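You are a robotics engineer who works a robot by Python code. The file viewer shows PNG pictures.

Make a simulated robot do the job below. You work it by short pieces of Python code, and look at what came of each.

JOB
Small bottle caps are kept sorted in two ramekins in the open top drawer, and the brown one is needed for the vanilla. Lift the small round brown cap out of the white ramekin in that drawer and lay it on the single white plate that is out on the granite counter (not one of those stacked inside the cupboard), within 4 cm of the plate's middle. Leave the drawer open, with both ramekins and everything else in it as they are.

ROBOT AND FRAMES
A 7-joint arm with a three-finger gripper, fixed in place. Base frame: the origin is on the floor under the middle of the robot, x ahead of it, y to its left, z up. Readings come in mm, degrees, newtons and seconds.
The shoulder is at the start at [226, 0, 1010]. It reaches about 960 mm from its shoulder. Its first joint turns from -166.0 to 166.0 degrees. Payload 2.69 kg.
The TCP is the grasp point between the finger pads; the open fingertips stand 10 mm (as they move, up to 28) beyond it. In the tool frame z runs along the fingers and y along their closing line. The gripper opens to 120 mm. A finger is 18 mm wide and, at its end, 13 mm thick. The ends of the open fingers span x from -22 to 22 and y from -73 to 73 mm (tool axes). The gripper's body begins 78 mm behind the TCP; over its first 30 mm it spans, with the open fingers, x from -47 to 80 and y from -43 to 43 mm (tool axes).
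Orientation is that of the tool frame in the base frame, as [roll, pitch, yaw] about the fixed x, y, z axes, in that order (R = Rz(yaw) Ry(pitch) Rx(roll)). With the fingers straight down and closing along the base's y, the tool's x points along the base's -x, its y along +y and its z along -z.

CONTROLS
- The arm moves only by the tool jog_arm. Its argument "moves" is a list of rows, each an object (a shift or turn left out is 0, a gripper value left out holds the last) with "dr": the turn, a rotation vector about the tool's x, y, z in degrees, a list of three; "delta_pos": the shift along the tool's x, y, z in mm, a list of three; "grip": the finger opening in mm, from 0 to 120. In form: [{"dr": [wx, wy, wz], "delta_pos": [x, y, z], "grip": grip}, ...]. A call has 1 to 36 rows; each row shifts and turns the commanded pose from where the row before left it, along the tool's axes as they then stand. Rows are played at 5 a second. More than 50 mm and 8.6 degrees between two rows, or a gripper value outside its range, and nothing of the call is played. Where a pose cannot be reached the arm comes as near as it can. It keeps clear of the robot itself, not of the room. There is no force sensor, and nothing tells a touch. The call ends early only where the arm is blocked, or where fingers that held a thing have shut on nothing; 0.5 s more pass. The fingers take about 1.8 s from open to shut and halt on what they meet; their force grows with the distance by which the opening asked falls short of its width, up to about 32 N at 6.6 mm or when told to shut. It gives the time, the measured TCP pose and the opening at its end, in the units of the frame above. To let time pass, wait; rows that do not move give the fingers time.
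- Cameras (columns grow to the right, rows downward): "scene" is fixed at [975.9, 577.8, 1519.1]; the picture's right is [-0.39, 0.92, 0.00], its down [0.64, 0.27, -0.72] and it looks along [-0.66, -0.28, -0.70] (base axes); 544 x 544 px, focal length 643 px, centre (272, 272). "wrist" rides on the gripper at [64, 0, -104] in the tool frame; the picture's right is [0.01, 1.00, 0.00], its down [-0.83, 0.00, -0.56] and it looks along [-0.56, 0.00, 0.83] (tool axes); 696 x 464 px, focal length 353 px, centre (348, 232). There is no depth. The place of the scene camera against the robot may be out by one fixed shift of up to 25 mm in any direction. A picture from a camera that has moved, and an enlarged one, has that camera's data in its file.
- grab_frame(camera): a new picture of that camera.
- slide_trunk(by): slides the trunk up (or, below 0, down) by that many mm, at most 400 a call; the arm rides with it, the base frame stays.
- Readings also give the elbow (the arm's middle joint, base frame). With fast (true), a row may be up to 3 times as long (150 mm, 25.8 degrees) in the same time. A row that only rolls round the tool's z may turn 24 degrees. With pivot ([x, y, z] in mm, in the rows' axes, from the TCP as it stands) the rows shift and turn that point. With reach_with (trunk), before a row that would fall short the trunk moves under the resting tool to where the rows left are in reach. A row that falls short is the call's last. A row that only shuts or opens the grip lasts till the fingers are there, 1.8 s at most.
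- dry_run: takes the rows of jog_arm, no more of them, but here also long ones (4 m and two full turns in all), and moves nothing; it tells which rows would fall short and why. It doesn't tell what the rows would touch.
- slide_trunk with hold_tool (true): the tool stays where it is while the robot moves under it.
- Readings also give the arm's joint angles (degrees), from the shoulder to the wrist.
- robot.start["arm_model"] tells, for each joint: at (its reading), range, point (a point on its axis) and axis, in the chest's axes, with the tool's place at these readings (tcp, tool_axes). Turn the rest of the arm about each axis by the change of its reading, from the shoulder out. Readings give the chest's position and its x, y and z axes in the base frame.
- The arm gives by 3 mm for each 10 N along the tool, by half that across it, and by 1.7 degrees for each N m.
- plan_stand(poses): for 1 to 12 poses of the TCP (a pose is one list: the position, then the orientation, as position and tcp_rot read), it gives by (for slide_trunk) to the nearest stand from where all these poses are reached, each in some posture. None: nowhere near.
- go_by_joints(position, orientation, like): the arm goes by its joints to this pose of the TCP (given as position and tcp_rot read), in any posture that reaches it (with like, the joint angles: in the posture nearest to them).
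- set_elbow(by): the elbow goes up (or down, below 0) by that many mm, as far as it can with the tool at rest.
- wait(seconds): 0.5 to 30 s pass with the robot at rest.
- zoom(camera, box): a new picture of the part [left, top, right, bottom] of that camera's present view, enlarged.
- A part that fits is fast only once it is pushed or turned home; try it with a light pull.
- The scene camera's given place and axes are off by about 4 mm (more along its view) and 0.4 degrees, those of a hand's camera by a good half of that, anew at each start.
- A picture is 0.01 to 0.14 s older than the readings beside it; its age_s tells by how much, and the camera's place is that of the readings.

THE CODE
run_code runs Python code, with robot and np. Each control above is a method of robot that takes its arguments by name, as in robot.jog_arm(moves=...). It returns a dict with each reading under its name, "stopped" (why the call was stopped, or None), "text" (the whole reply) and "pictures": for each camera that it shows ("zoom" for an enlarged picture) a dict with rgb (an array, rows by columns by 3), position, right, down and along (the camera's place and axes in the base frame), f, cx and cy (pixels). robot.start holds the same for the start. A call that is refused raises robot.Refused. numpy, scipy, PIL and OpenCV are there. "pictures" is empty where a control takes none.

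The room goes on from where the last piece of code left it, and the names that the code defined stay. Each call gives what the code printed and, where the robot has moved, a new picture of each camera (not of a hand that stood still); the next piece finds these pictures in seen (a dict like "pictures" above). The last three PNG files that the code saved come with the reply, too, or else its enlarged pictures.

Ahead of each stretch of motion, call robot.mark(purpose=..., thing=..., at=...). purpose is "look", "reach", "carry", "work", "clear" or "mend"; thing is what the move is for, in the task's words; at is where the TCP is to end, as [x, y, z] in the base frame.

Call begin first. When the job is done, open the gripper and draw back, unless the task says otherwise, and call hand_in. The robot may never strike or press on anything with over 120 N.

Request:
begin()

```text
The code runs in /workdir/runs/start0.
clock: 0.0
position: [112.1, 405.9, 1090.1]
tcp_rot: [-180.0, -0.1, 180.0]
width: 120.0
joint angles: [-48.5, 116.7, -63.2, 97.7, -57.9, 109.8, -21.5]
elbow: [411.3, 257.2, 1187.0]
trunk travel left (down, up): [-587.0, 26.0]
chest position: [126.5, 0.2, 1009.7]
chest axes: [[1.0, 0.0, 0.0], [0.0, 1.0, 0.0], [0.0, 0.0, 1.0]]
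at 0 s; pictures: scene, wrist
```

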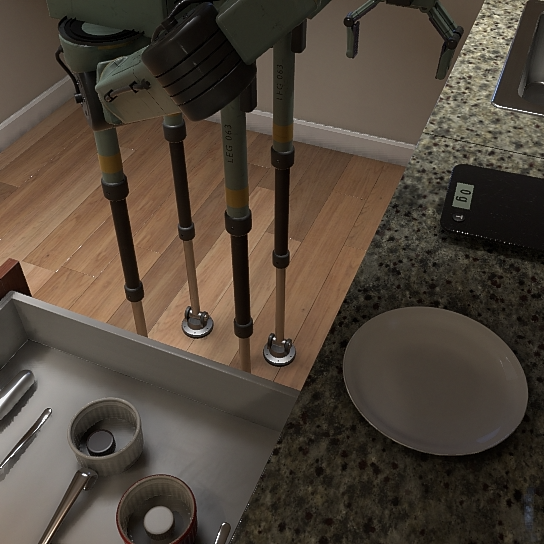

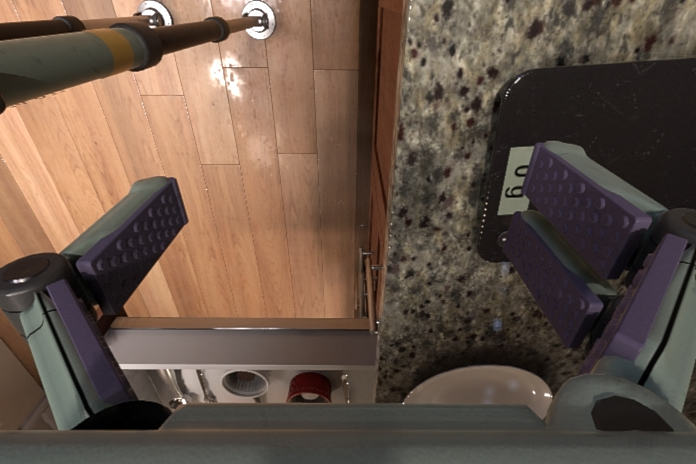

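```python
s=robot.start
for k,v in s.items():
    if k!='pictures': print(k,v)
for c,p in s['pictures'].items():
    print(c,{k:v for k,v in p.items() if k!='rgb'})
z1=robot.zoom(camera='scene',box=[50,380,170,500])
z2=robot.zoom(camera='wrist',box=[190,340,370,430])
z3=robot.zoom(camera='scene',box=[0,280,264,544])
print({k:v for k,v in z1['pictures']['zoom'].items() if k!='rgb'}, z1['pictures']['zoom']['rgb'].shape)
```

```text
stopped None
text clock: 0.0
position: [112.1, 405.9, 1090.1]
tcp_rot: [-180.0, -0.1, 180.0]
width: 120.0
joint angles: [-48.5, 116.7, -63.2, 97.7, -57.9, 109.8, -21.5]
elbow: [411.3, 257.2, 1187.0]
trunk travel left (down, up): [-587.0, 26.0]
chest position: [126.5, 0.2, 1009.7]
chest axes: [[1.0, 0.0, 0.0], [0.0, 1.0, 0.0], [0.0, 0.0, 1.0]]
clock 0.0
position [112.1, 405.9, 1090.1]
tcp_rot [-180.0, -0.1, 180.0]
width 120.0
joint angles [-48.5, 116.7, -63.2, 97.7, -57.9, 109.8, -21.5]
elbow [411.3, 257.2, 1187.0]
trunk travel left (down, up) [-587.0, 26.0]
chest position [126.5, 0.2, 1009.7]
chest axes [[1.0, 0.0, 0.0], [0.0, 1.0, 0.0], [0.0, 0.0, 1.0]]
arm_model {'at': [-48.51, 116.74, -63.19, 97.75, -57.89, 109.75, -21.54], 'range': [[-164.0, 164.0], [-66.0, 124.0], [-147.0, 147.0], [2.0, 147.0], [-164.0, 164.0], [-115.0, 115.0], [-172.0, 172.0]], 'point': [[100.0, 0.0, 100.0], [100.0, 0.0, 0.0], [163.9, 72.3, 48.6], [284.7, 256.3, 176.2], [200.7, 321.6, 232.8], [-13.6, 406.1, 315.7], [-13.7, 406.1, 245.7]], 'axis': [[0.0, 0.0, -1.0], [0.7491, -0.6625, 0.0], [0.5916, 0.669, 0.4499], [0.0718, -0.5995, 0.7971], [-0.8754, 0.3451, 0.3384], [-0.3667, -0.9303, 0.0001], [-0.0005, 0.0001, -1.0]], 'slides': [False, False, False, False, False, False, False], 'tcp': [-13.7, 406.1, 80.3], 'tool_axes': [[-1.0, -0.0004, 0.0005], [-0.0004, 1.0, 0.0001], [-0.0005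, 0.0001, -1.0]]}
scene {'position': array([ 975.9,  577.8, 1519.1]), 'right': array([-0.3935,  0.9193,  0.    ]), 'down': array([ 0.6393,  0.2736, -0.7187]), 'along': array([-0.6607, -0.2828, -0.6954]), 'f': 642.7, 'cx': 272.0, 'cy': 272.0, 'age_s': 0.025}
wrist {'position': array([  47.1,  406.5, 1192.5]), 'right': array([-0.0042,  1.    ,  0.0019]), 'down': array([0.8315, 0.0024, 0.5556]), 'along': array([ 0.5556,  0.0039, -0.8314]), 'f': 353.1, 'cx': 348.0, 'cy': 232.0, 'age_s': 0.016}
{'position': array([ 975.9,  577.8, 1519.1]), 'right': array([-0.3935,  0.9193,  0.    ]), 'down': array([ 0.6393,  0.2736, -0.7187]), 'along': array([-0.6607, -0.2828, -0.6954]), 'f': 2913.7, 'cx': 1006.4, 'cy': -489.6, 'age_s': 0.025} (544, 544, 3)
at 0 s; pictures: 002_zoom.png, 003_zoom.png, 004_zoom.png
```

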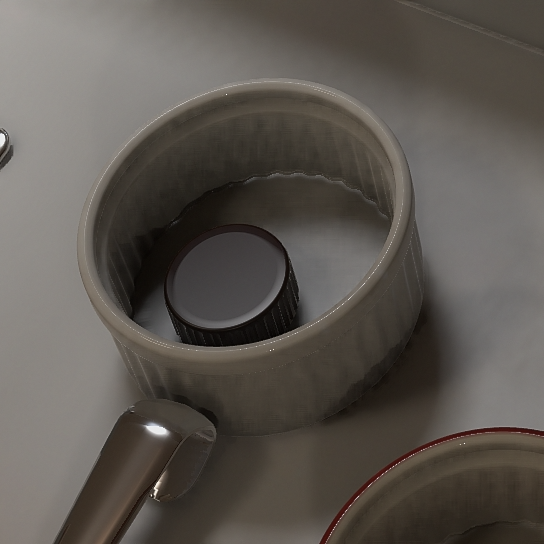

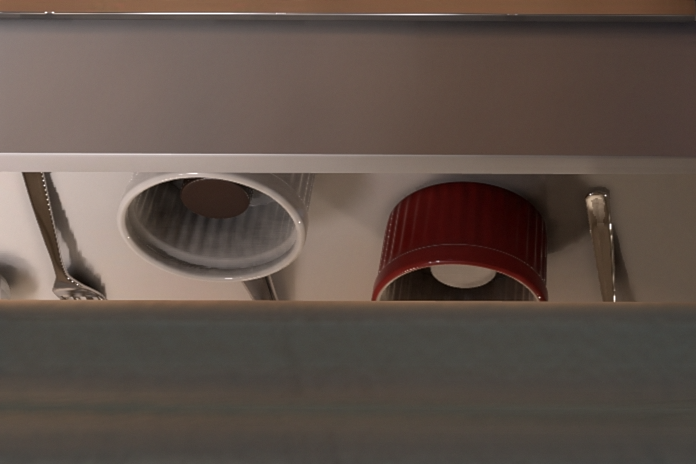

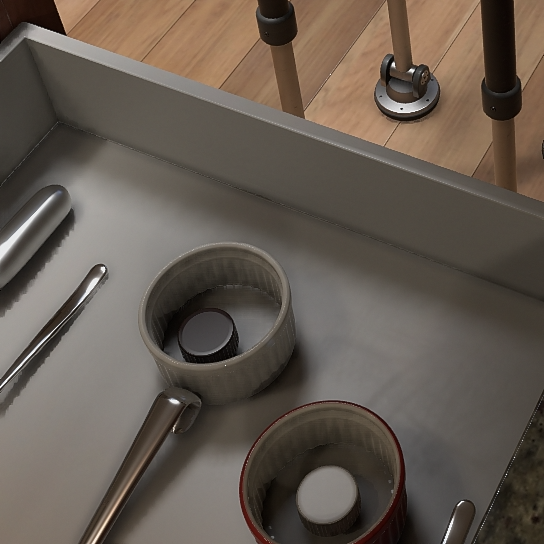

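```python
from scipy.optimize import least_squares
from scipy.spatial.transform import Rotation as Rot
from PIL import Image, ImageDraw
def ray(p,u,v):
    d=p['along']+p['right']*(u-p['cx'])/p['f']+p['down']*(v-p['cy'])/p['f']
    return np.array(p['position'],float),d/np.linalg.norm(d)
def tri(*rs):
    A=np.zeros((3,3));b=np.zeros(3)
    for o,d in rs:
        M=np.eye(3)-np.outer(d,d);A+=M;b+=M@o
    x=np.linalg.solve(A,b)
    return x,[np.linalg.norm(np.cross(x-o,d)) for o,d in rs]
def atz(p,u,v,z):
    o,d=ray(p,u,v);return o+d*(z-o[2])/d[2]
def proj(p,X):
    d=np.array(X,float)-p['position'];w=d@p['along']
    return np.stack([p['cx']+p['f']*(d@p['right'])/w,p['cy']+p['f']*(d@p['down'])/w],-1)
Z1=z1['pictures']['zoom'];Z2=z2['pictures']['zoom'];Z3=z3['pictures']['zoom']
print('cap',tri(ray(Z1,226.5,277),ray(Z2,216,197)))
def fitc(obs,x0):
    def f(x):
        r=[]
        for p,pts in obs:
            for u,v in pts:
                P=atz(p,u,v,x[2]);r.append(np.hypot(*(P[:2]-x[:2]))-x[3])
        return r
    r=least_squares(f,x0);return r.x.round(1),np.round(r.fun,1)
print('rim',fitc([(Z1,[(78,240),(280,79),(415,205),(200,368),(130,143),(372,112),(112,327),(350,320)]),(Z2,[(118,220),(306,228),(222,281),(150,263),(286,265),(140,183)])],[600,250,800,40]))
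z4=robot.zoom(camera='scene',box=[330,280,540,490]);Z4=z4['pictures']['zoom']
z5=robot.zoom(camera='wrist',box=[360,310,570,450]);Z5=z5['pictures']['zoom']
```

```text
cap (array([655.69568682, 206.74668914, 784.62079128]), [np.float64(7.411487925777329), np.float64(7.411487925777317)])
rim (array([645.8, 210.9, 805.5,  45.4]), array([ 7. ,  4.9, -4.4, -0.8,  7.2, -0.4,  2.7, -5.3, -9. ,  7.6, -2.2,
       -7.2,  3.6, -3.7]))
at 0 s; pictures: 005_zoom.png, 006_zoom.png
```

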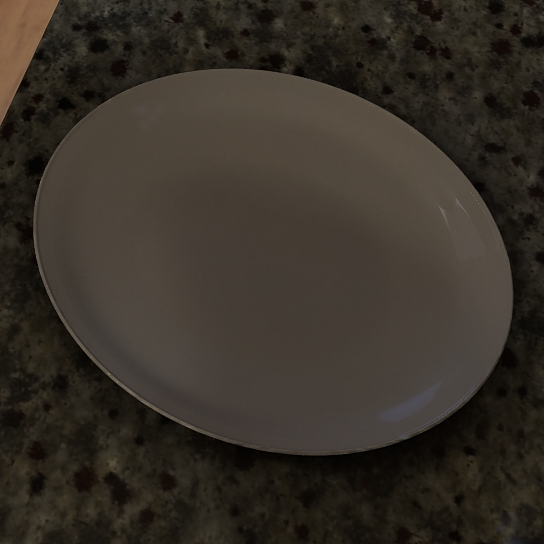

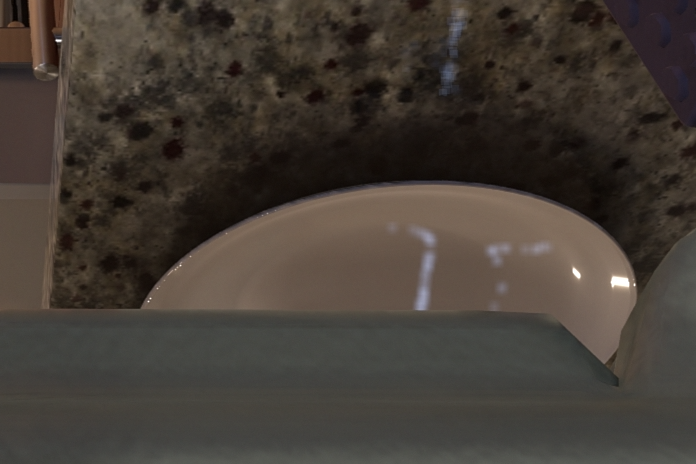

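```python
z6=robot.zoom(camera='scene',box=[424,150,524,250]);Z6=z6['pictures']['zoom']
z7=robot.zoom(camera='wrist',box=[420,130,630,270]);Z7=z7['pictures']['zoom']
z8=robot.zoom(camera='scene',box=[330,0,480,150]);Z8=z8['pictures']['zoom']
```

```text
at 0 s; pictures: 007_zoom.png, 008_zoom.png, 009_zoom.png
```

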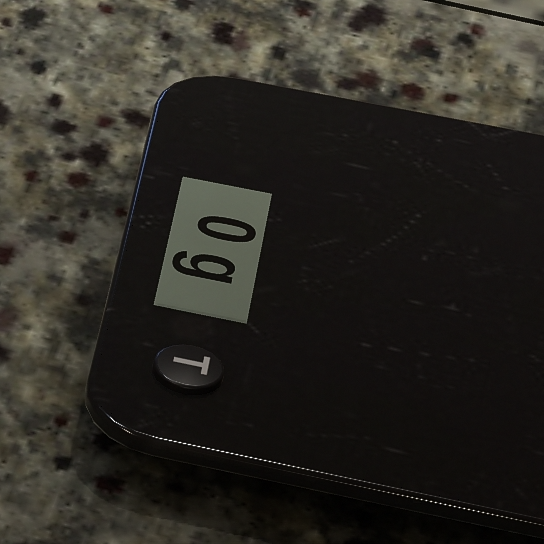

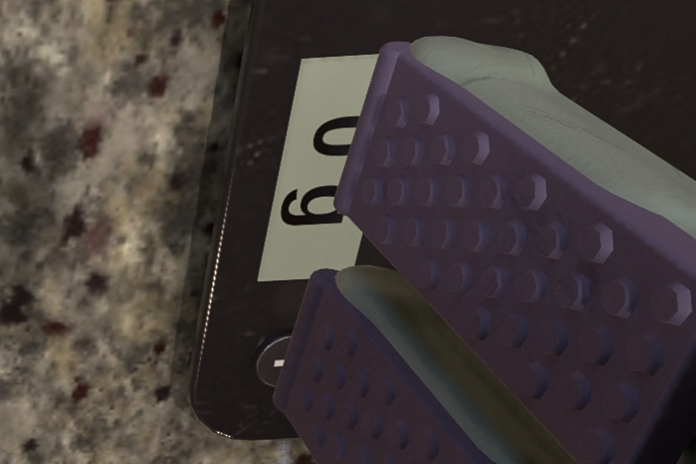

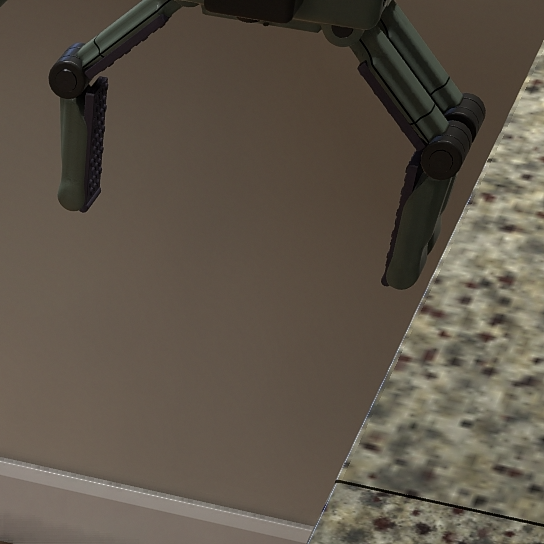

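```python
def sh(p,d):
    q=dict(p);q['position']=np.array(p['position'])+d;return q
pairs=[((Z1,226.5,277),(Z2,216,197)),((Z6,183,177),(Z7,301,58)),((Z6,154,305),(Z7,258,281))]
rimS=[(78,240),(280,79),(415,205),(200,368),(130,143),(372,112),(112,327),(350,320)]
rimW=[(118,220),(306,228),(222,281),(150,263),(286,265),(140,183)]
plS=[(33,225),(230,69),(513,290),(325,455),(100,107),(420,135),(100,375),(460,403),(200,436)]
plW=[(141,309),(200,243),(300,199),(420,181),(520,192),(600,228),(636,285)]
def f(x):
    d=x[:3];r=[]
    for a,b in pairs:
        o1,d1=ray(sh(a[0],d),*a[1:]);o2,d2=ray(*b);n=np.cross(d1,d2);n/=np.linalg.norm(n);r.append((o1-o2)@n)
    for c,obs in [(x[3:7],[(sh(Z1,d),rimS),(Z2,rimW)]),(x[7:11],[(sh(Z4,d),plS),(Z5,plW)])]:
        for p,pts in obs:
            for u,v in pts:
                P=atz(p,u,v,c[2]);r.append(np.hypot(*(P[:2]-c[:2]))-c[3])
    # finger tips
    for X,uv in [([112.1,405.9-66,1080],(78,207)),([125.1,405.9+66,1080],(402,286))]:
        o,dd=ray(sh(Z8,d),*uv);r+=list(0.5*np.cross(np.array(X)-o,dd))
    r+=list(d/15)
    return r
r=least_squares(f,[0,0,0,645,210,805,42,540,560,920,105]);print(r.x.round(1),r.fun.round(1))
D=r.x[:3]
for a,b in pairs: print(tri(ray(sh(a[0],D),*a[1:]),ray(*b)))
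c=tri(ray(sh(Z1,D),226.5,277),ray(Z2,216,197))[0]
for uv in [(164,290),(289,265),(240,224),(213,332)]: print(np.linalg.norm(atz(sh(Z1,D),*uv,c[2])-c))
S=sh(s['pictures']['scene'],D)
print('counter edge',[atz(S,*uv,912).round() for uv in [(232,540),(300,392),(420,140)]])
W0=s['pictures']['wrist']
print([atz(W0,*uv,912).round() for uv in [(376,400),(388,250),(405,20)]])
```

```text
[ -9.6   5.5 -18.2 644.2 219.  805.3  45.  505.8 576.7 934.1  99. ] [ 1.5  1.   0.9  0.5  0.7  0.4  0.5 -0.3 -0.1 -0.3  0.4 -0.8 -0.2 -0.2
  0.7 -1.  -0.4 -1.3  0.9  0.9 -0.1 -0.8  0.4  0.9 -1.   0.8 -0.6  1.
  0.6  0.  -0.9 -0.8  0.1  0.5 -0.1 -1.   0.7 -0.4 -1.2 -0.6  0.4 -1.2]
(array([652.51502408, 213.67233635, 783.65602338]), [np.float64(0.7282443612713522), np.float64(0.7282443612713639)])
(array([142.64172307, 530.9893466 , 933.14312748]), [np.float64(0.499326187015652), np.float64(0.49932618701571774)])
(array([202.21393559, 535.38804499, 933.35725068]), [np.float64(0.44513647679913954), np.float64(0.445136476799031)])
17.629273966603527
16.569541507544418
17.3691150794294
16.644073062046253
counter edge [array([748., 450., 912.]), array([570., 447., 912.]), array([ 17., 446., 912.])]
[array([518., 448., 912.]), array([256., 447., 912.]), array([ 61., 446., 912.])]
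at 0 s; pictures: none, as the robot has not moved
```

```python
z9=robot.zoom(camera='scene',box=[62,392,152,482]);Z9=sh(z9['pictures']['zoom'],D)
def circ(c,R,n=90):
    t=np.linspace(0,2*np.pi,n);return np.stack([c[0]+R*np.cos(t),c[1]+R*np.sin(t),np.full(n,c[2])],1)
def overlay(p,curves,name,scale=2,gamma=0.65):
    im=Image.fromarray((255*(p['rgb']/255.)**gamma).astype(np.uint8));im=im.resize((im.width*scale,im.height*scale),Image.LANCZOS);d=ImageDraw.Draw(im)
    for X,col in curves:
        for u,v in proj(p,X).reshape(-1,2)*scale: d.ellipse([u-1,v-1,u+1,v+1],fill=col)
    im.save(name)
overlay(Z9,[(circ([644.2,219,805.3],45),'red'),(circ([644.2,219,805.3],40),'yellow'),(circ([644.2,219,765],37),'cyan'),(circ([652.5,213.7,783.7],17),'lime'),(circ([652.5,213.7,765],17),'lime')],'o1.png')
cur=dict(s)
def Rof(r): return Rot.from_euler('xyz',r['tcp_rot'],degrees=True)
def Rdown(a): return Rot.from_euler('xyz',[180,0,180+a],degrees=True)
def rows_from(P,Rs,G,p0,R0):
    rows=[];p=np.array(p0,float);R=R0
    for q,Q,g in zip(P,Rs,G):
        row={'delta_pos':[float(v) for v in R.inv().apply(q-p)],'dr':[float(v) for v in (R.inv()*Q).as_rotvec(degrees=True)]}
        if g is not None: row['grip']=float(g)
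        rows.append(row);p=np.array(q,float);R=Q
    return rows
def line(p0,R0,p1,R1,n,g0=None,g1=None):
    t=np.arange(1,n+1)/n;u=(1-np.cos(np.pi*t))/2
    p0=np.array(p0,float);p1=np.array(p1,float);rv=(R0.inv()*R1).as_rotvec()
    return rows_from([p0+(p1-p0)*k for k in u],[R0*Rot.from_rotvec(rv*k) for k in u],[None if g1 is None else g0+(g1-g0)*k for k in t],p0,R0)
for a in (15,30,55):
    rows=line(cur['position'],Rof(cur),[651,215,880],Rdown(a),22)
    print(a,robot.dry_run(moves=rows+[{'delta_pos':[0,0,80]}])['text'])
```

```text
15 every row is in reach
30 every row is in reach
55 every row is in reach
at 0 s; pictures: scene, wrist, o1.png
```

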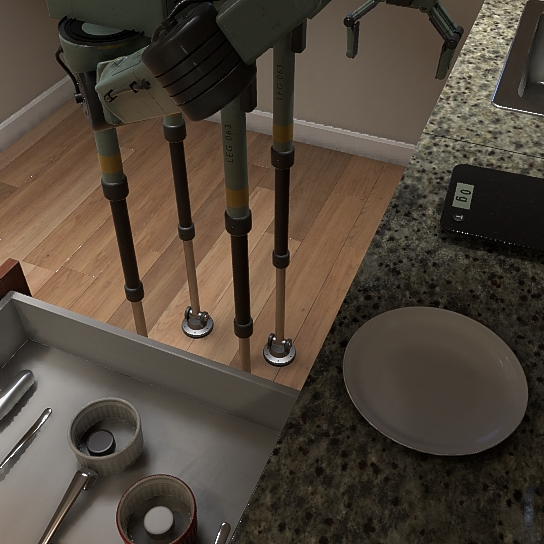

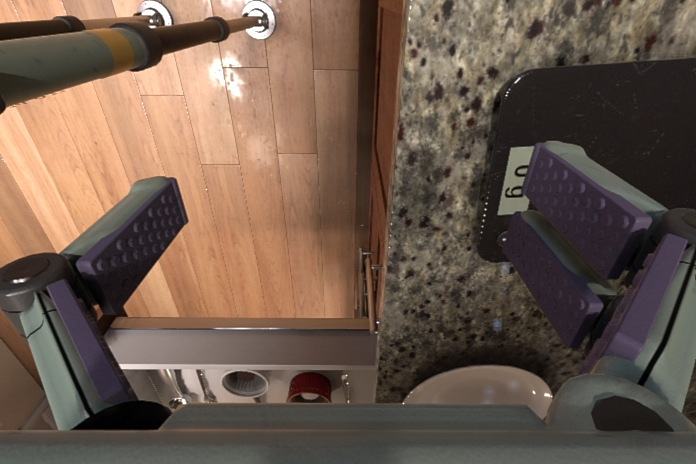

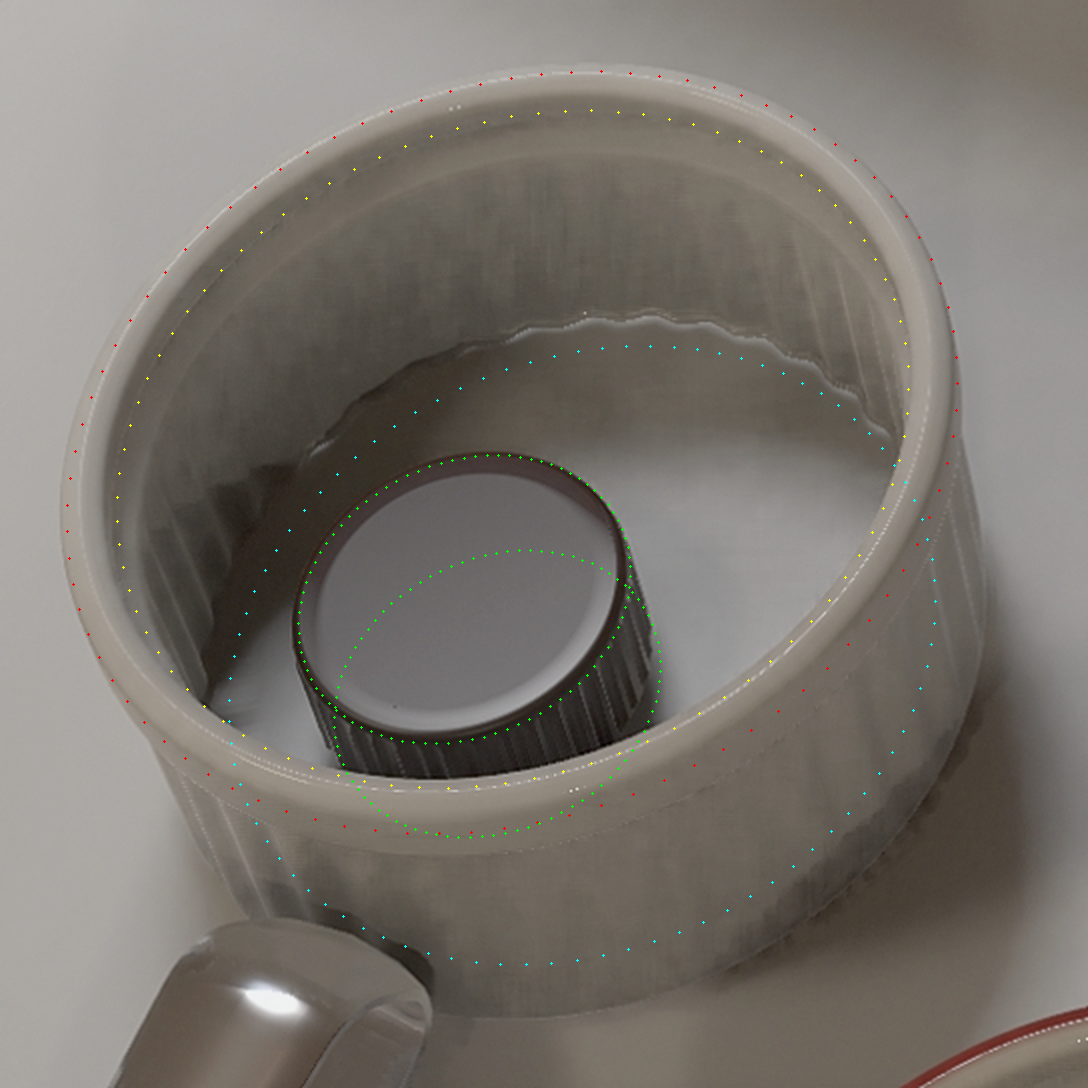

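```python
tgt=[650,215,872]
robot.mark(purpose='reach',thing='brown cap',at=tgt)
rows=line(cur['position'],Rof(cur),tgt,Rdown(8),21,120,42)
cur=robot.jog_arm(moves=rows);print(cur['text'])
```

```text
clock: 4.6
position: [652.4, 214.6, 872.0]
tcp_rot: [179.9, -0.1, -172.3]
width: 42.2
joint angles: [27.2, 97.2, -80.8, 106.7, -80.2, 96.6, -107.2]
elbow: [558.3, -135.3, 1058.9]
joints allow a turn about the tool's z of: [280.0, -60.0]
trunk travel left (down, up): [-587.0, 26.0]
chest position: [126.5, 0.2, 1009.9]
chest axes: [[1.0, 0.0, 0.0], [0.0, 1.0, 0.0], [0.0, 0.0, 1.0]]
at 5 s; pictures: scene, wrist
```

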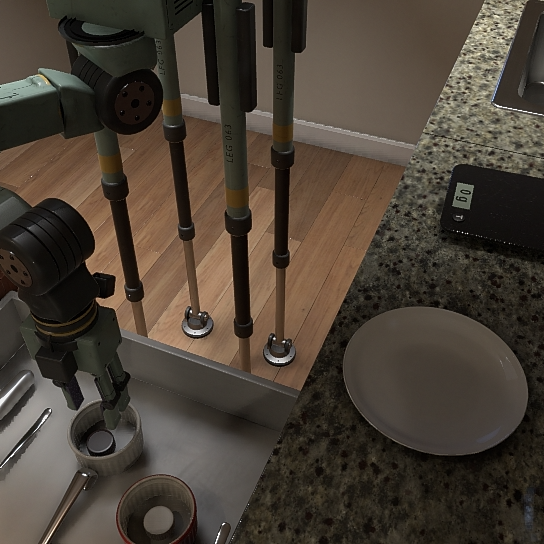

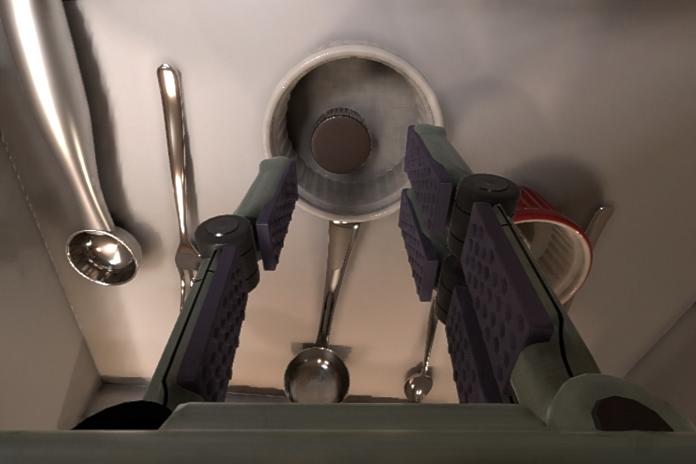

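```python
ZA=robot.zoom(camera='wrist',box=[195,30,510,240])['pictures']['zoom']
ZB=robot.zoom(camera='scene',box=[30,345,170,485])['pictures']['zoom']
print({k:v for k,v in ZA.items() if k!='rgb'})
cs=[(circ([644.2,219,805.3],45),'red'),(circ([644.2,219,805.3],40),'yellow'),(circ([644.2,219,767],39),'cyan'),(circ([652.5,213.7,783.7],17),'lime'),(circ([652.5,213.7,767],17),'lime')]
overlay(ZA,cs,'o2.png',gamma=0.8);overlay(sh(ZB,D),[],'o3.png')
```

```text
{'position': array([587.9, 206.7, 974.7]), 'right': array([-1.417e-01,  9.900e-01,  7.000e-04]), 'down': array([0.8246, 0.1176, 0.5534]), 'along': array([ 0.5477,  0.0791, -0.8329]), 'f': 780.2, 'cx': 338.1, 'cy': 446.3, 'age_s': 0.032}
at 5 s; pictures: o2.png, o3.png
```

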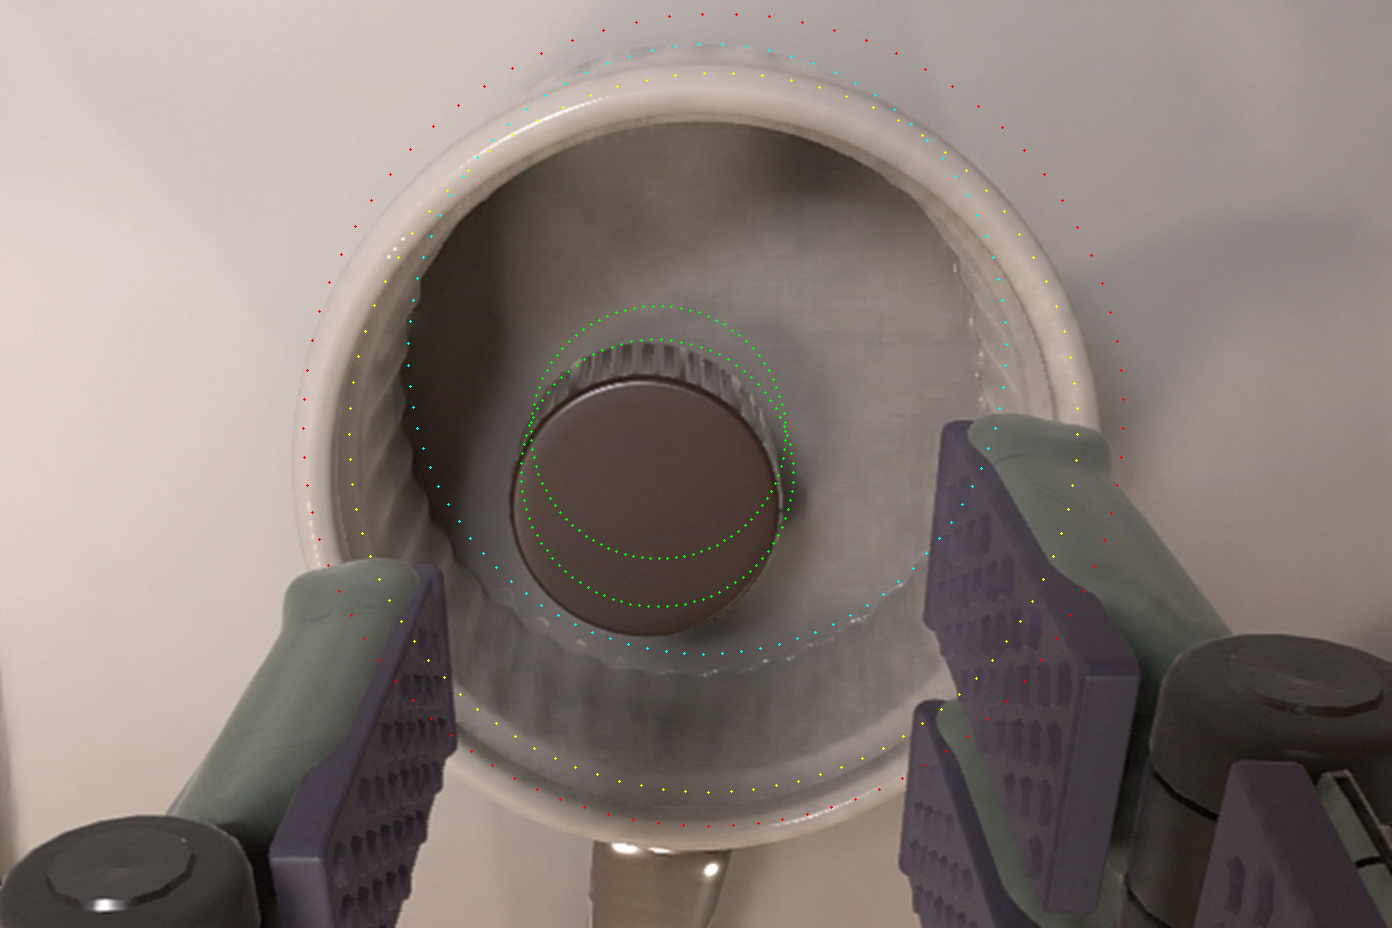

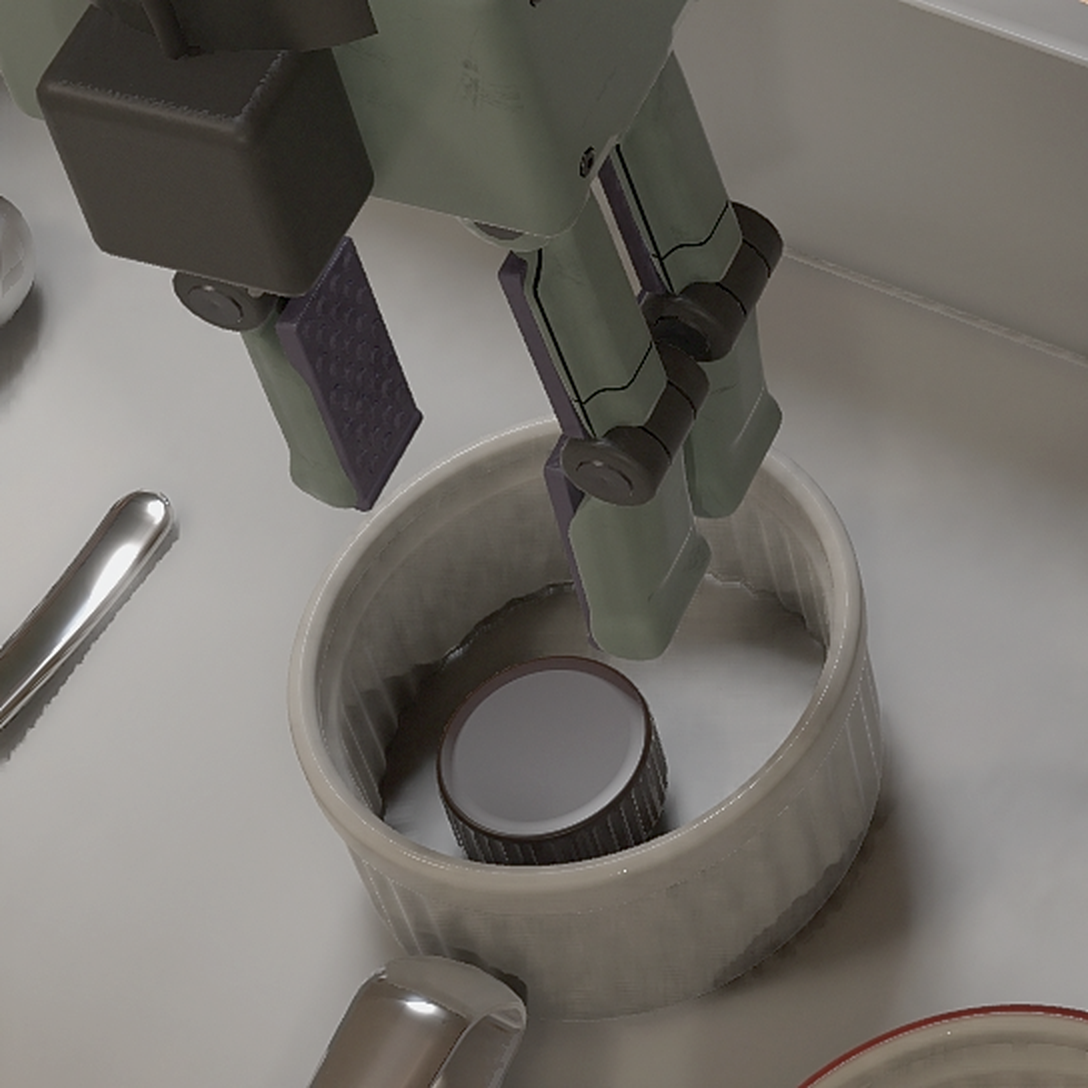

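```python
h=lambda L:[(u/2,v/2) for u,v in L]
rimA=h([(293,470),(700,63),(1099,420),(680,851),(415,178),(985,178),(500,797),(870,807)])
capA=h([(510,505),(784,505),(645,374),(645,637)])
rimB=h([(289,700),(863,610),(560,418),(350,540),(790,462),(330,818)])
capB=h([(437,765),(654,728),(565,656),(525,841)])
fp=[((ZB,211,209),(ZA,220,285)),((ZB,184,255),(ZA,228,374)),((ZB,174.5,120),(ZA,161,429))]
def f(x):
    d=x[:3];r=[]
    for a,b in fp:
        o1,d1=ray(sh(a[0],d),*a[1:]);o2,d2=ray(*b);n=np.cross(d1,d2);n/=np.linalg.norm(n);r.append((o1-o2)@n)
    for c,obs in [(x[3:7],[(sh(ZB,d),rimB,1),(ZA,rimA,1),(Z2,rimW,.3)]),(x[7:11],[(sh(ZB,d),capB,1),(ZA,capA,1)])]:
        for p,pts,w in obs:
            for u,v in pts:
                P=atz(p,u,v,c[2]);r.append(w*(np.hypot(*(P[:2]-c[:2]))-c[3]))
    o,dd=ray(Z2,216,197);r+=list(.3*np.cross(x[7:10]-o,dd))
    r+=list((d-D)/10)
    return r
r=least_squares(f,list(D)+[645,219,805,45,652,213,784,17]);print(r.x.round(1),r.fun.round(1))
D2=r.x[:3];RIM=r.x[3:7];CAP=r.x[7:11]
Rc=Rof(cur);pc=np.array(cur['position'])
for a,b in fp:
    X=tri(ray(sh(a[0],D2),*a[1:]),ray(*b))[0];print('tool',Rc.inv().apply(X-pc).round(1))
# pad corners from the wrist picture alone, on the planes y=+-w/2
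def on_y(p,u,v,y):
    o,d=ray(p,u,v);o=Rc.inv().apply(o-pc);d=Rc.inv().apply(d);return o+d*(y-o[1])/d[1]
def on_z(p,u,v,z):
    o,d=ray(p,u,v);o=Rc.inv().apply(o-pc);d=Rc.inv().apply(d);return o+d*(z-o[2])/d[2]
for uv,y in [((440,570),-21.1),((456,748),-21.1),((943,425),21.1),((924,622),21.1),((915,705),21.1),((900,865),21.1)]:
    print(on_y(ZA,uv[0]/2,uv[1]/2,y).round(1),on_z(ZA,uv[0]/2,uv[1]/2,27).round(1))
print('outer',on_z(ZA,287/2,590/2,25),on_z(ZA,1105/2,440/2,25))
print('inner rim',fitc([(ZA,h([(334,470),(700,118),(1056,410),(680,820),(450,208),(950,208)]))],list(RIM)))
for uv in h([(403,370),(700,675),(975,380),(500,603),(880,608),(440,235)]):
    print(np.round(np.hypot(*(atz(ZA,*uv,CAP[2]-16)[:2]-RIM[:2])),1),end=' ')
print()
for uv in h([(334,470),(700,118),(1056,410),(680,820),(357,470),(680,790)]):
    print(np.round(np.hypot(*(atz(ZA,*uv,RIM[2])[:2]-RIM[:2])),1),end=' ')
```

```text
[ -3.3   6.4 -17.7 649.  217.9 802.6  45.3 657.5 213.  781.8  17.3] [-0.1  0.1 -0.4 -0.   0.  -0.1  0.3 -0.1 -0.1  0.2 -0.1  0.2  0.5 -0.1
  0.1 -0.3 -0.2 -0.2 -0.1 -0.2  0.1 -0.5  0.1  0.2 -0.  -0.2 -0.3  0.1
  0.3 -0.   0.1  0.1  0.4 -0.1  0.6  0.1  0.1]
tool [ 12.1 -19.6  28.1]
tool [ -5.6 -19.5  27.9]
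tool [ 11.6 -21.1 -18.4]
[  8.3 -21.1  37.5] [ 12.6 -19.4  27. ]
[-11.4 -21.1  38.6] [ -5.1 -19.3  27. ]
[29.7 21.1 13.8] [25.7 23.4 27. ]
[14.1 21.1 13.2] [ 8.  23.5 27. ]
[ 6.6 21.1 13.5] [-0.2 23.4 27. ]
[-8.6 21.1 12.7] [-17.8  23.6  27. ]
outer [ 11.44530041 -32.59235971  25.        ] [25.15735447 36.49065932 25.        ]
inner rim (array([587.9, 206.7, 974.7,   0. ]), array([ 0., -0.,  0.,  0.,  0.,  0.]))
38.6 38.3 37.5 38.5 38.7 39.0 
40.9 40.3 41.1 41.1 38.4 36.7
at 5 s; pictures: none, as the robot has not moved
```

```python
TIP=np.array([3.6,2.0,27.5])   # fingertip centre as the wrist camera sees it
Rg=Rdown(-8)
def tcp_for(ztip): return np.array([CAP[0],CAP[1],ztip])+Rg.apply([4.0,0,0])-Rg.apply(TIP)
G=tcp_for(771);print(G)
robot.mark(purpose='reach',thing='brown cap',at=[float(v) for v in G])
rows=line(cur['position'],Rof(cur),tcp_for(809),Rg,5)
for r_ in rows: r_['grip']=38.5
cur=robot.jog_arm(moves=rows);print(cur['text'])
ZC=robot.zoom(camera='wrist',box=[160,40,535,290])['pictures']['zoom']
ZD=robot.zoom(camera='scene',box=[45,370,165,490])['pictures']['zoom']
def foot(r,ztip,w):
    R=Rof(r);p=np.array(r['position']);pts=[]
    for x0,x1,y0,y1 in [(-9,9,-w/2,-w/2-13),(4,22,w/2,w/2+13),(-22,-4,w/2,w/2+13)]:
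        for t in np.linspace(0,1,12):
            pts+=[(x0+(x1-x0)*t,y0,0),(x0+(x1-x0)*t,y1,0),(x0,y0+(y1-y0)*t,0),(x1,y0+(y1-y0)*t,0)]
    X=p+R.apply(np.array(pts)+TIP)
    if ztip is not None: X[:,2]=ztip
    return X
cs=[(circ(RIM,RIM[3]),'red'),(circ([RIM[0],RIM[1],CAP[2]],38.7),'cyan'),(circ(CAP,CAP[3]),'lime'),(foot(cur,None,cur['width']),'white'),(foot(cur,CAP[2],cur['width']),'yellow')]
overlay(ZC,cs,'o2.png',gamma=0.8);overlay(sh(ZD,D2),cs[:4],'o3.png')
```

```text
[656.78652297 211.04843037 798.5       ]
clock: 6.1
position: [655.0, 212.3, 837.2]
tcp_rot: [179.9, 0.2, 172.2]
width: 38.6
joint angles: [27.9, 95.6, -84.8, 107.7, -83.3, 93.2, -91.9]
elbow: [560.3, -137.9, 1047.5]
joints allow a turn about the tool's z of: [270.0, -80.0]
trunk travel left (down, up): [-587.0, 26.0]
chest position: [126.5, 0.2, 1009.9]
chest axes: [[1.0, 0.0, 0.0], [0.0, 1.0, 0.0], [0.0, 0.0, 1.0]]
at 6 s; pictures: scene, wrist, o2.png, o3.png
```

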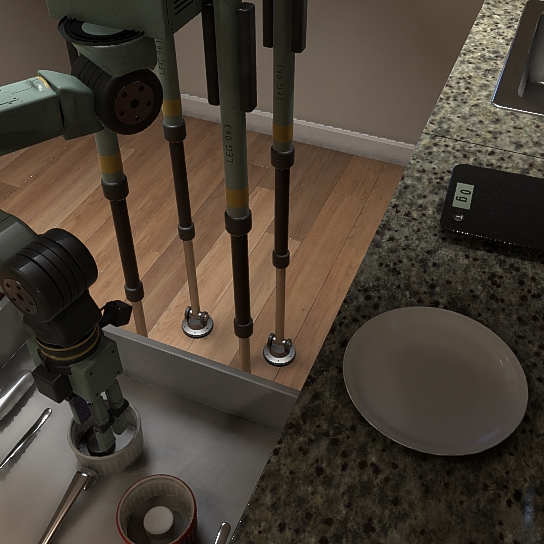

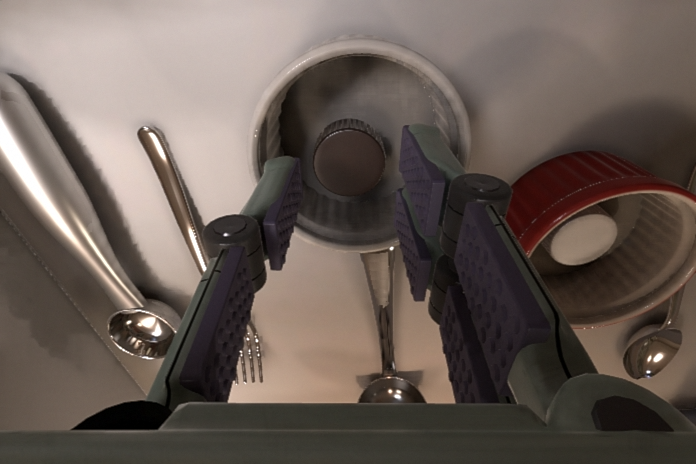

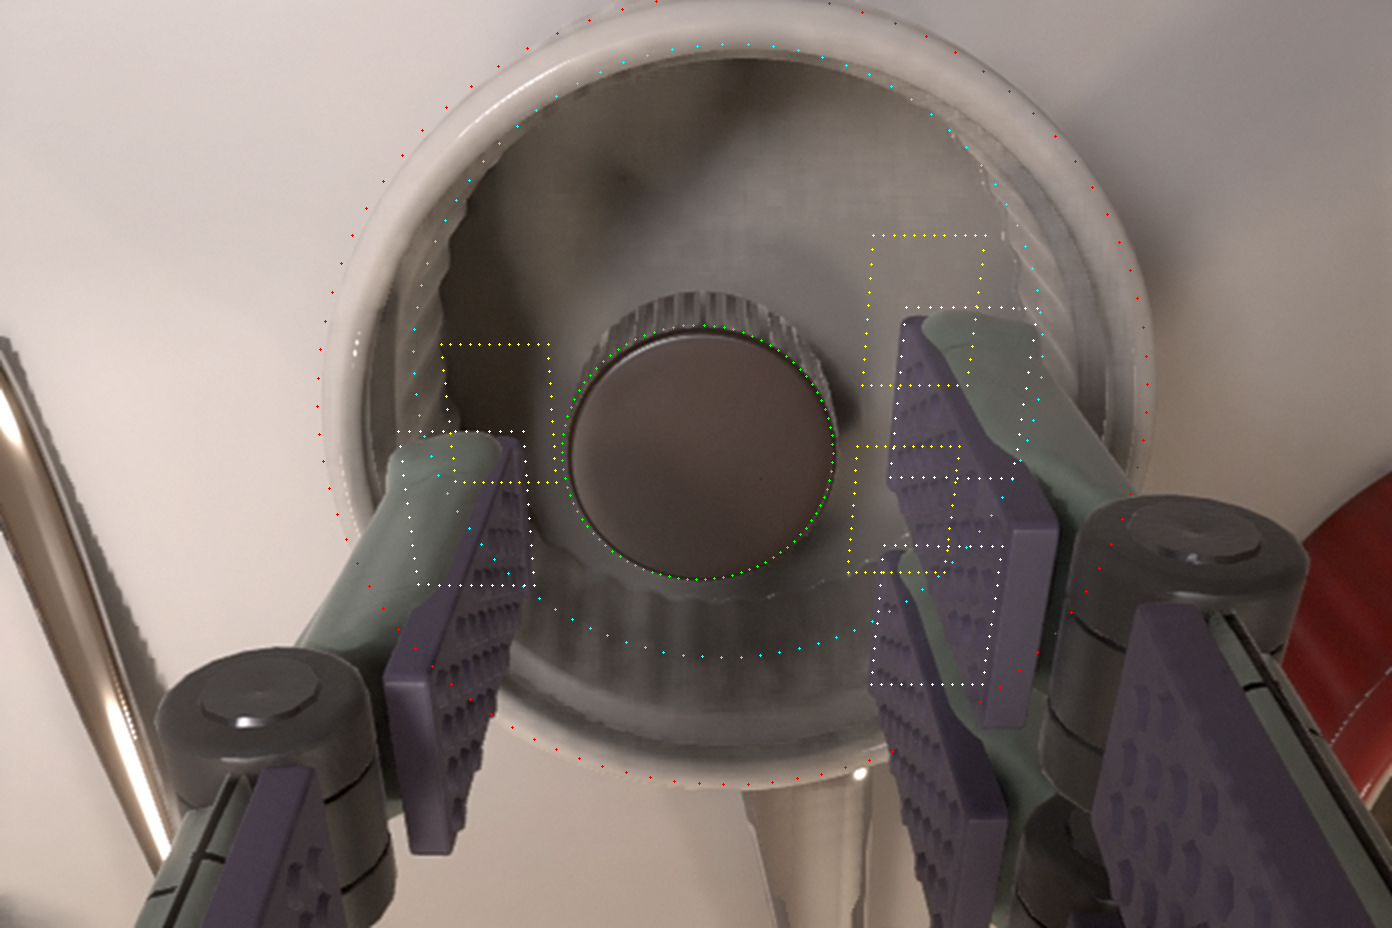

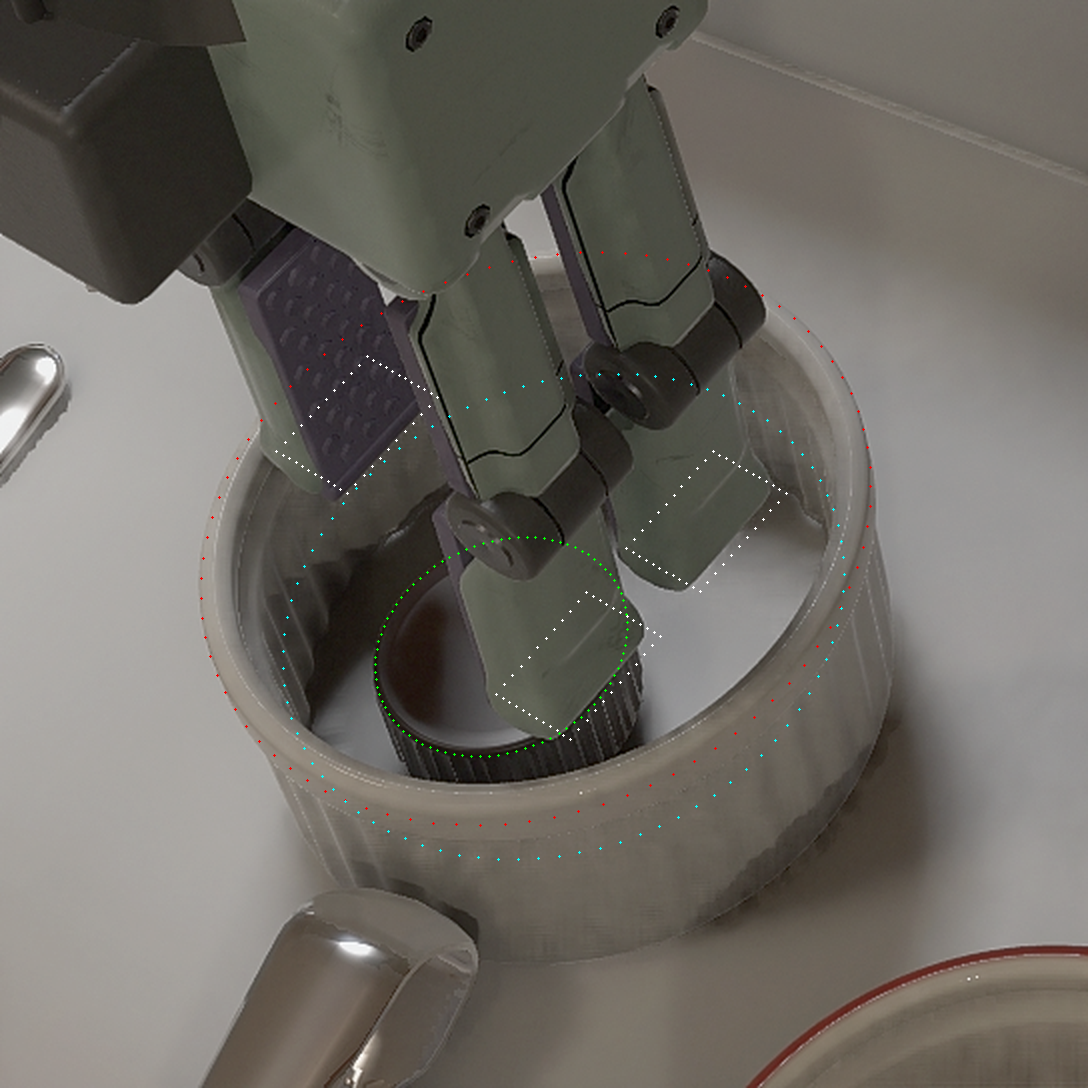

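```python
robot.mark(purpose='reach',thing='brown cap',at=[656.0,212.0,799.0])
fr=np.diff((1-np.cos(np.pi*np.arange(7)/6))/2)
cur=robot.jog_arm(moves=[{'delta_pos':[-1.0*k,0.0,38.0*k]} for k in fr]);print(cur['text'])
ZC=robot.zoom(camera='wrist',box=[145,20,550,290])['pictures']['zoom']
cs=[(circ(RIM,RIM[3]),'red'),(circ(CAP,CAP[3]),'lime'),(foot(cur,None,cur['width']),'white')]
overlay(ZC,cs,'o2.png',gamma=0.8)
```

```text
clock: 7.5
position: [656.2, 212.2, 799.2]
tcp_rot: [180.0, 0.2, 172.2]
width: 38.1
joint angles: [28.0, 93.1, -88.5, 108.3, -86.8, 90.5, -91.8]
elbow: [558.4, -136.2, 1032.0]
joints allow a turn about the tool's z of: [270.0, -80.0]
trunk travel left (down, up): [-587.0, 26.0]
chest position: [126.4, 0.2, 1009.9]
chest axes: [[1.0, 0.0, 0.0001], [0.0, 1.0, 0.0], [-0.0001, 0.0, 1.0]]
at 8 s; pictures: scene, wrist, o2.png
```

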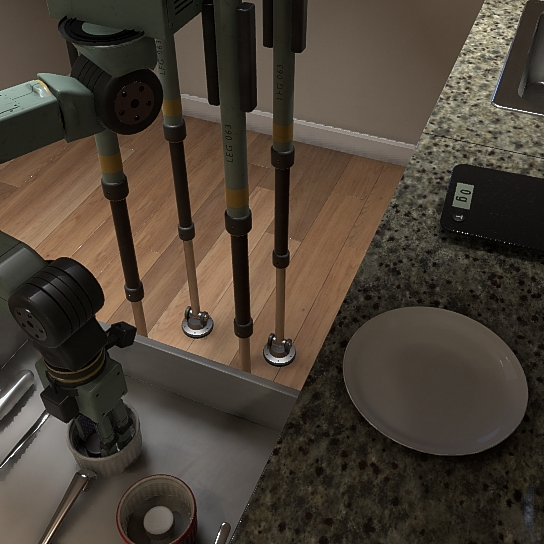

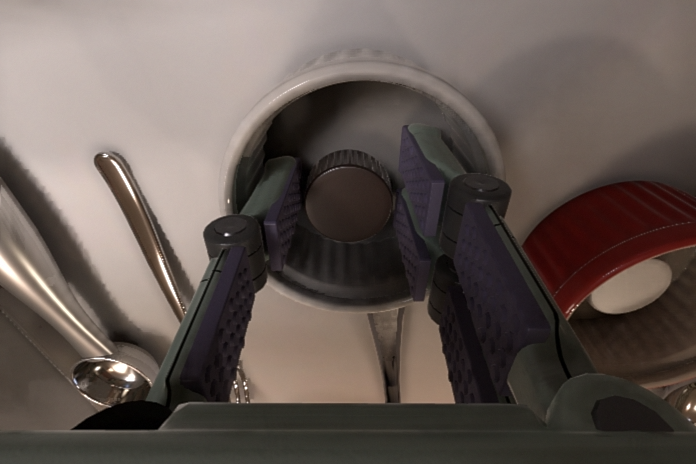

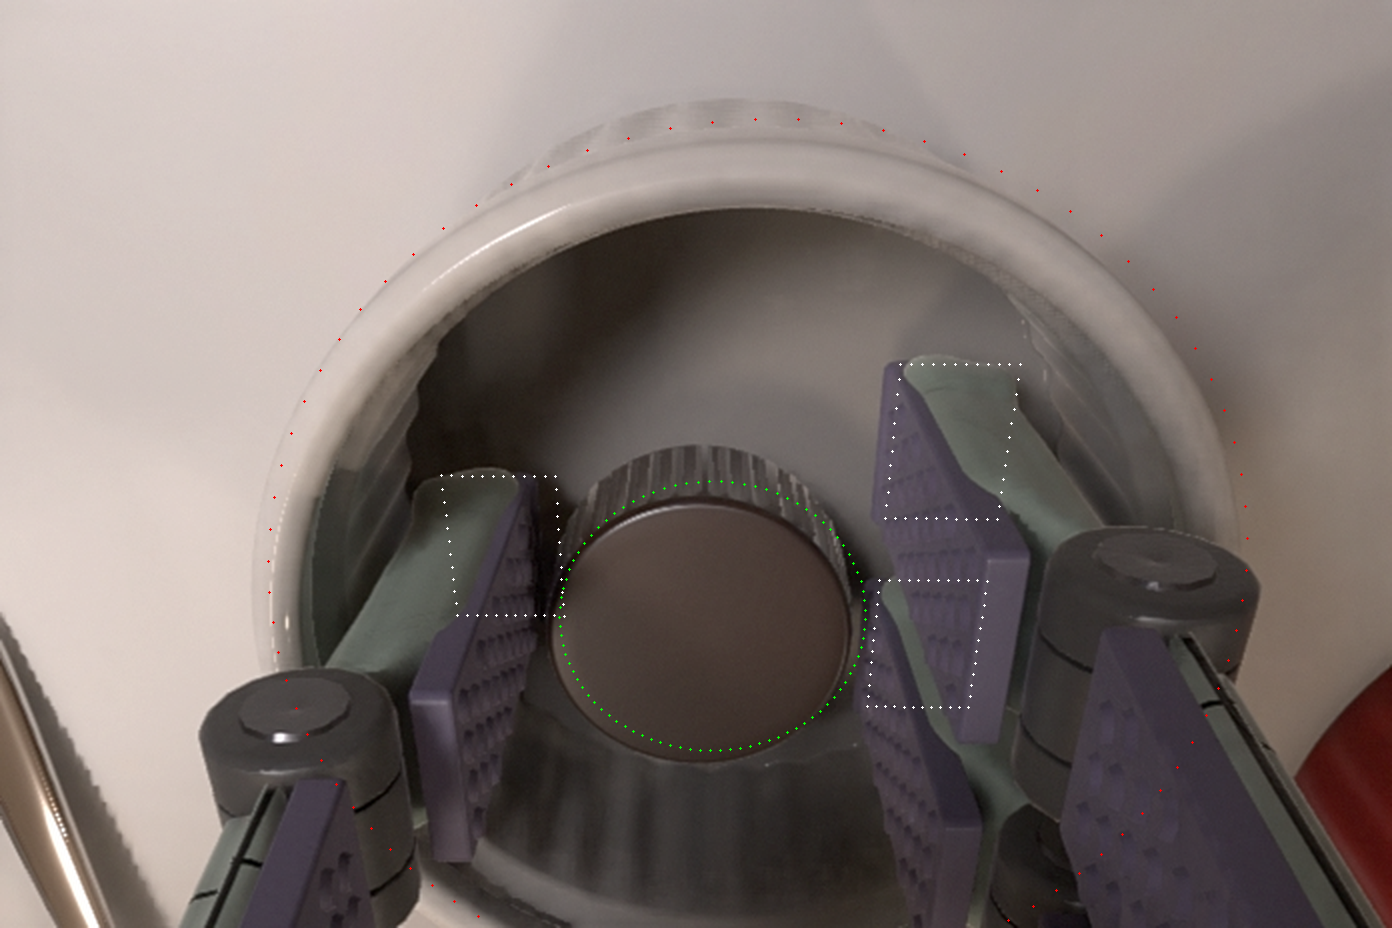

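```python
CAMT={'position':Rc.inv().apply(ZA['position']-pc),**{k:Rc.inv().apply(ZA[k]) for k in('right','down','along')}}
def toolcam(p): return {**p,**CAMT}
T=toolcam(ZC)
print('cap',atz(T,701/2,634/2,17.4)-TIP*[1,1,0])
print('edges',[ (atz(T,u/2,v/2,17.4)-TIP*[1,1,0]).round(1) for u,v in [(701,498),(701,762),(551,630),(852,630)]])
print('pad',atz(T,537/2,478/2,27.5)-TIP)
ZE=robot.zoom(camera='scene',box=[45,370,165,490]);print(ZE['text']);ZE=ZE['pictures']['zoom']
overlay(sh(ZE,D2),cs[:2],'o3.png')
print(ZC['position'],Rof(cur).apply(CAMT['position'])+cur['position'])
```

```text
cap [-5.61261263 -0.23439097 17.4       ]
edges [array([10.8, -0.4, 17.4]), array([-23.3,  -0.1,  17.4]), array([ -5.2, -17.2,  17.4]), array([-5. , 16.8, 17.4])]
pad [  8.7658384  -18.93274267   0.        ]
4.53 times; it has an f, cx and cy of its own
[590.8 220.  902.5] [591.4270815  222.07444108 901.55679969]
at 8 s; pictures: o3.png
```

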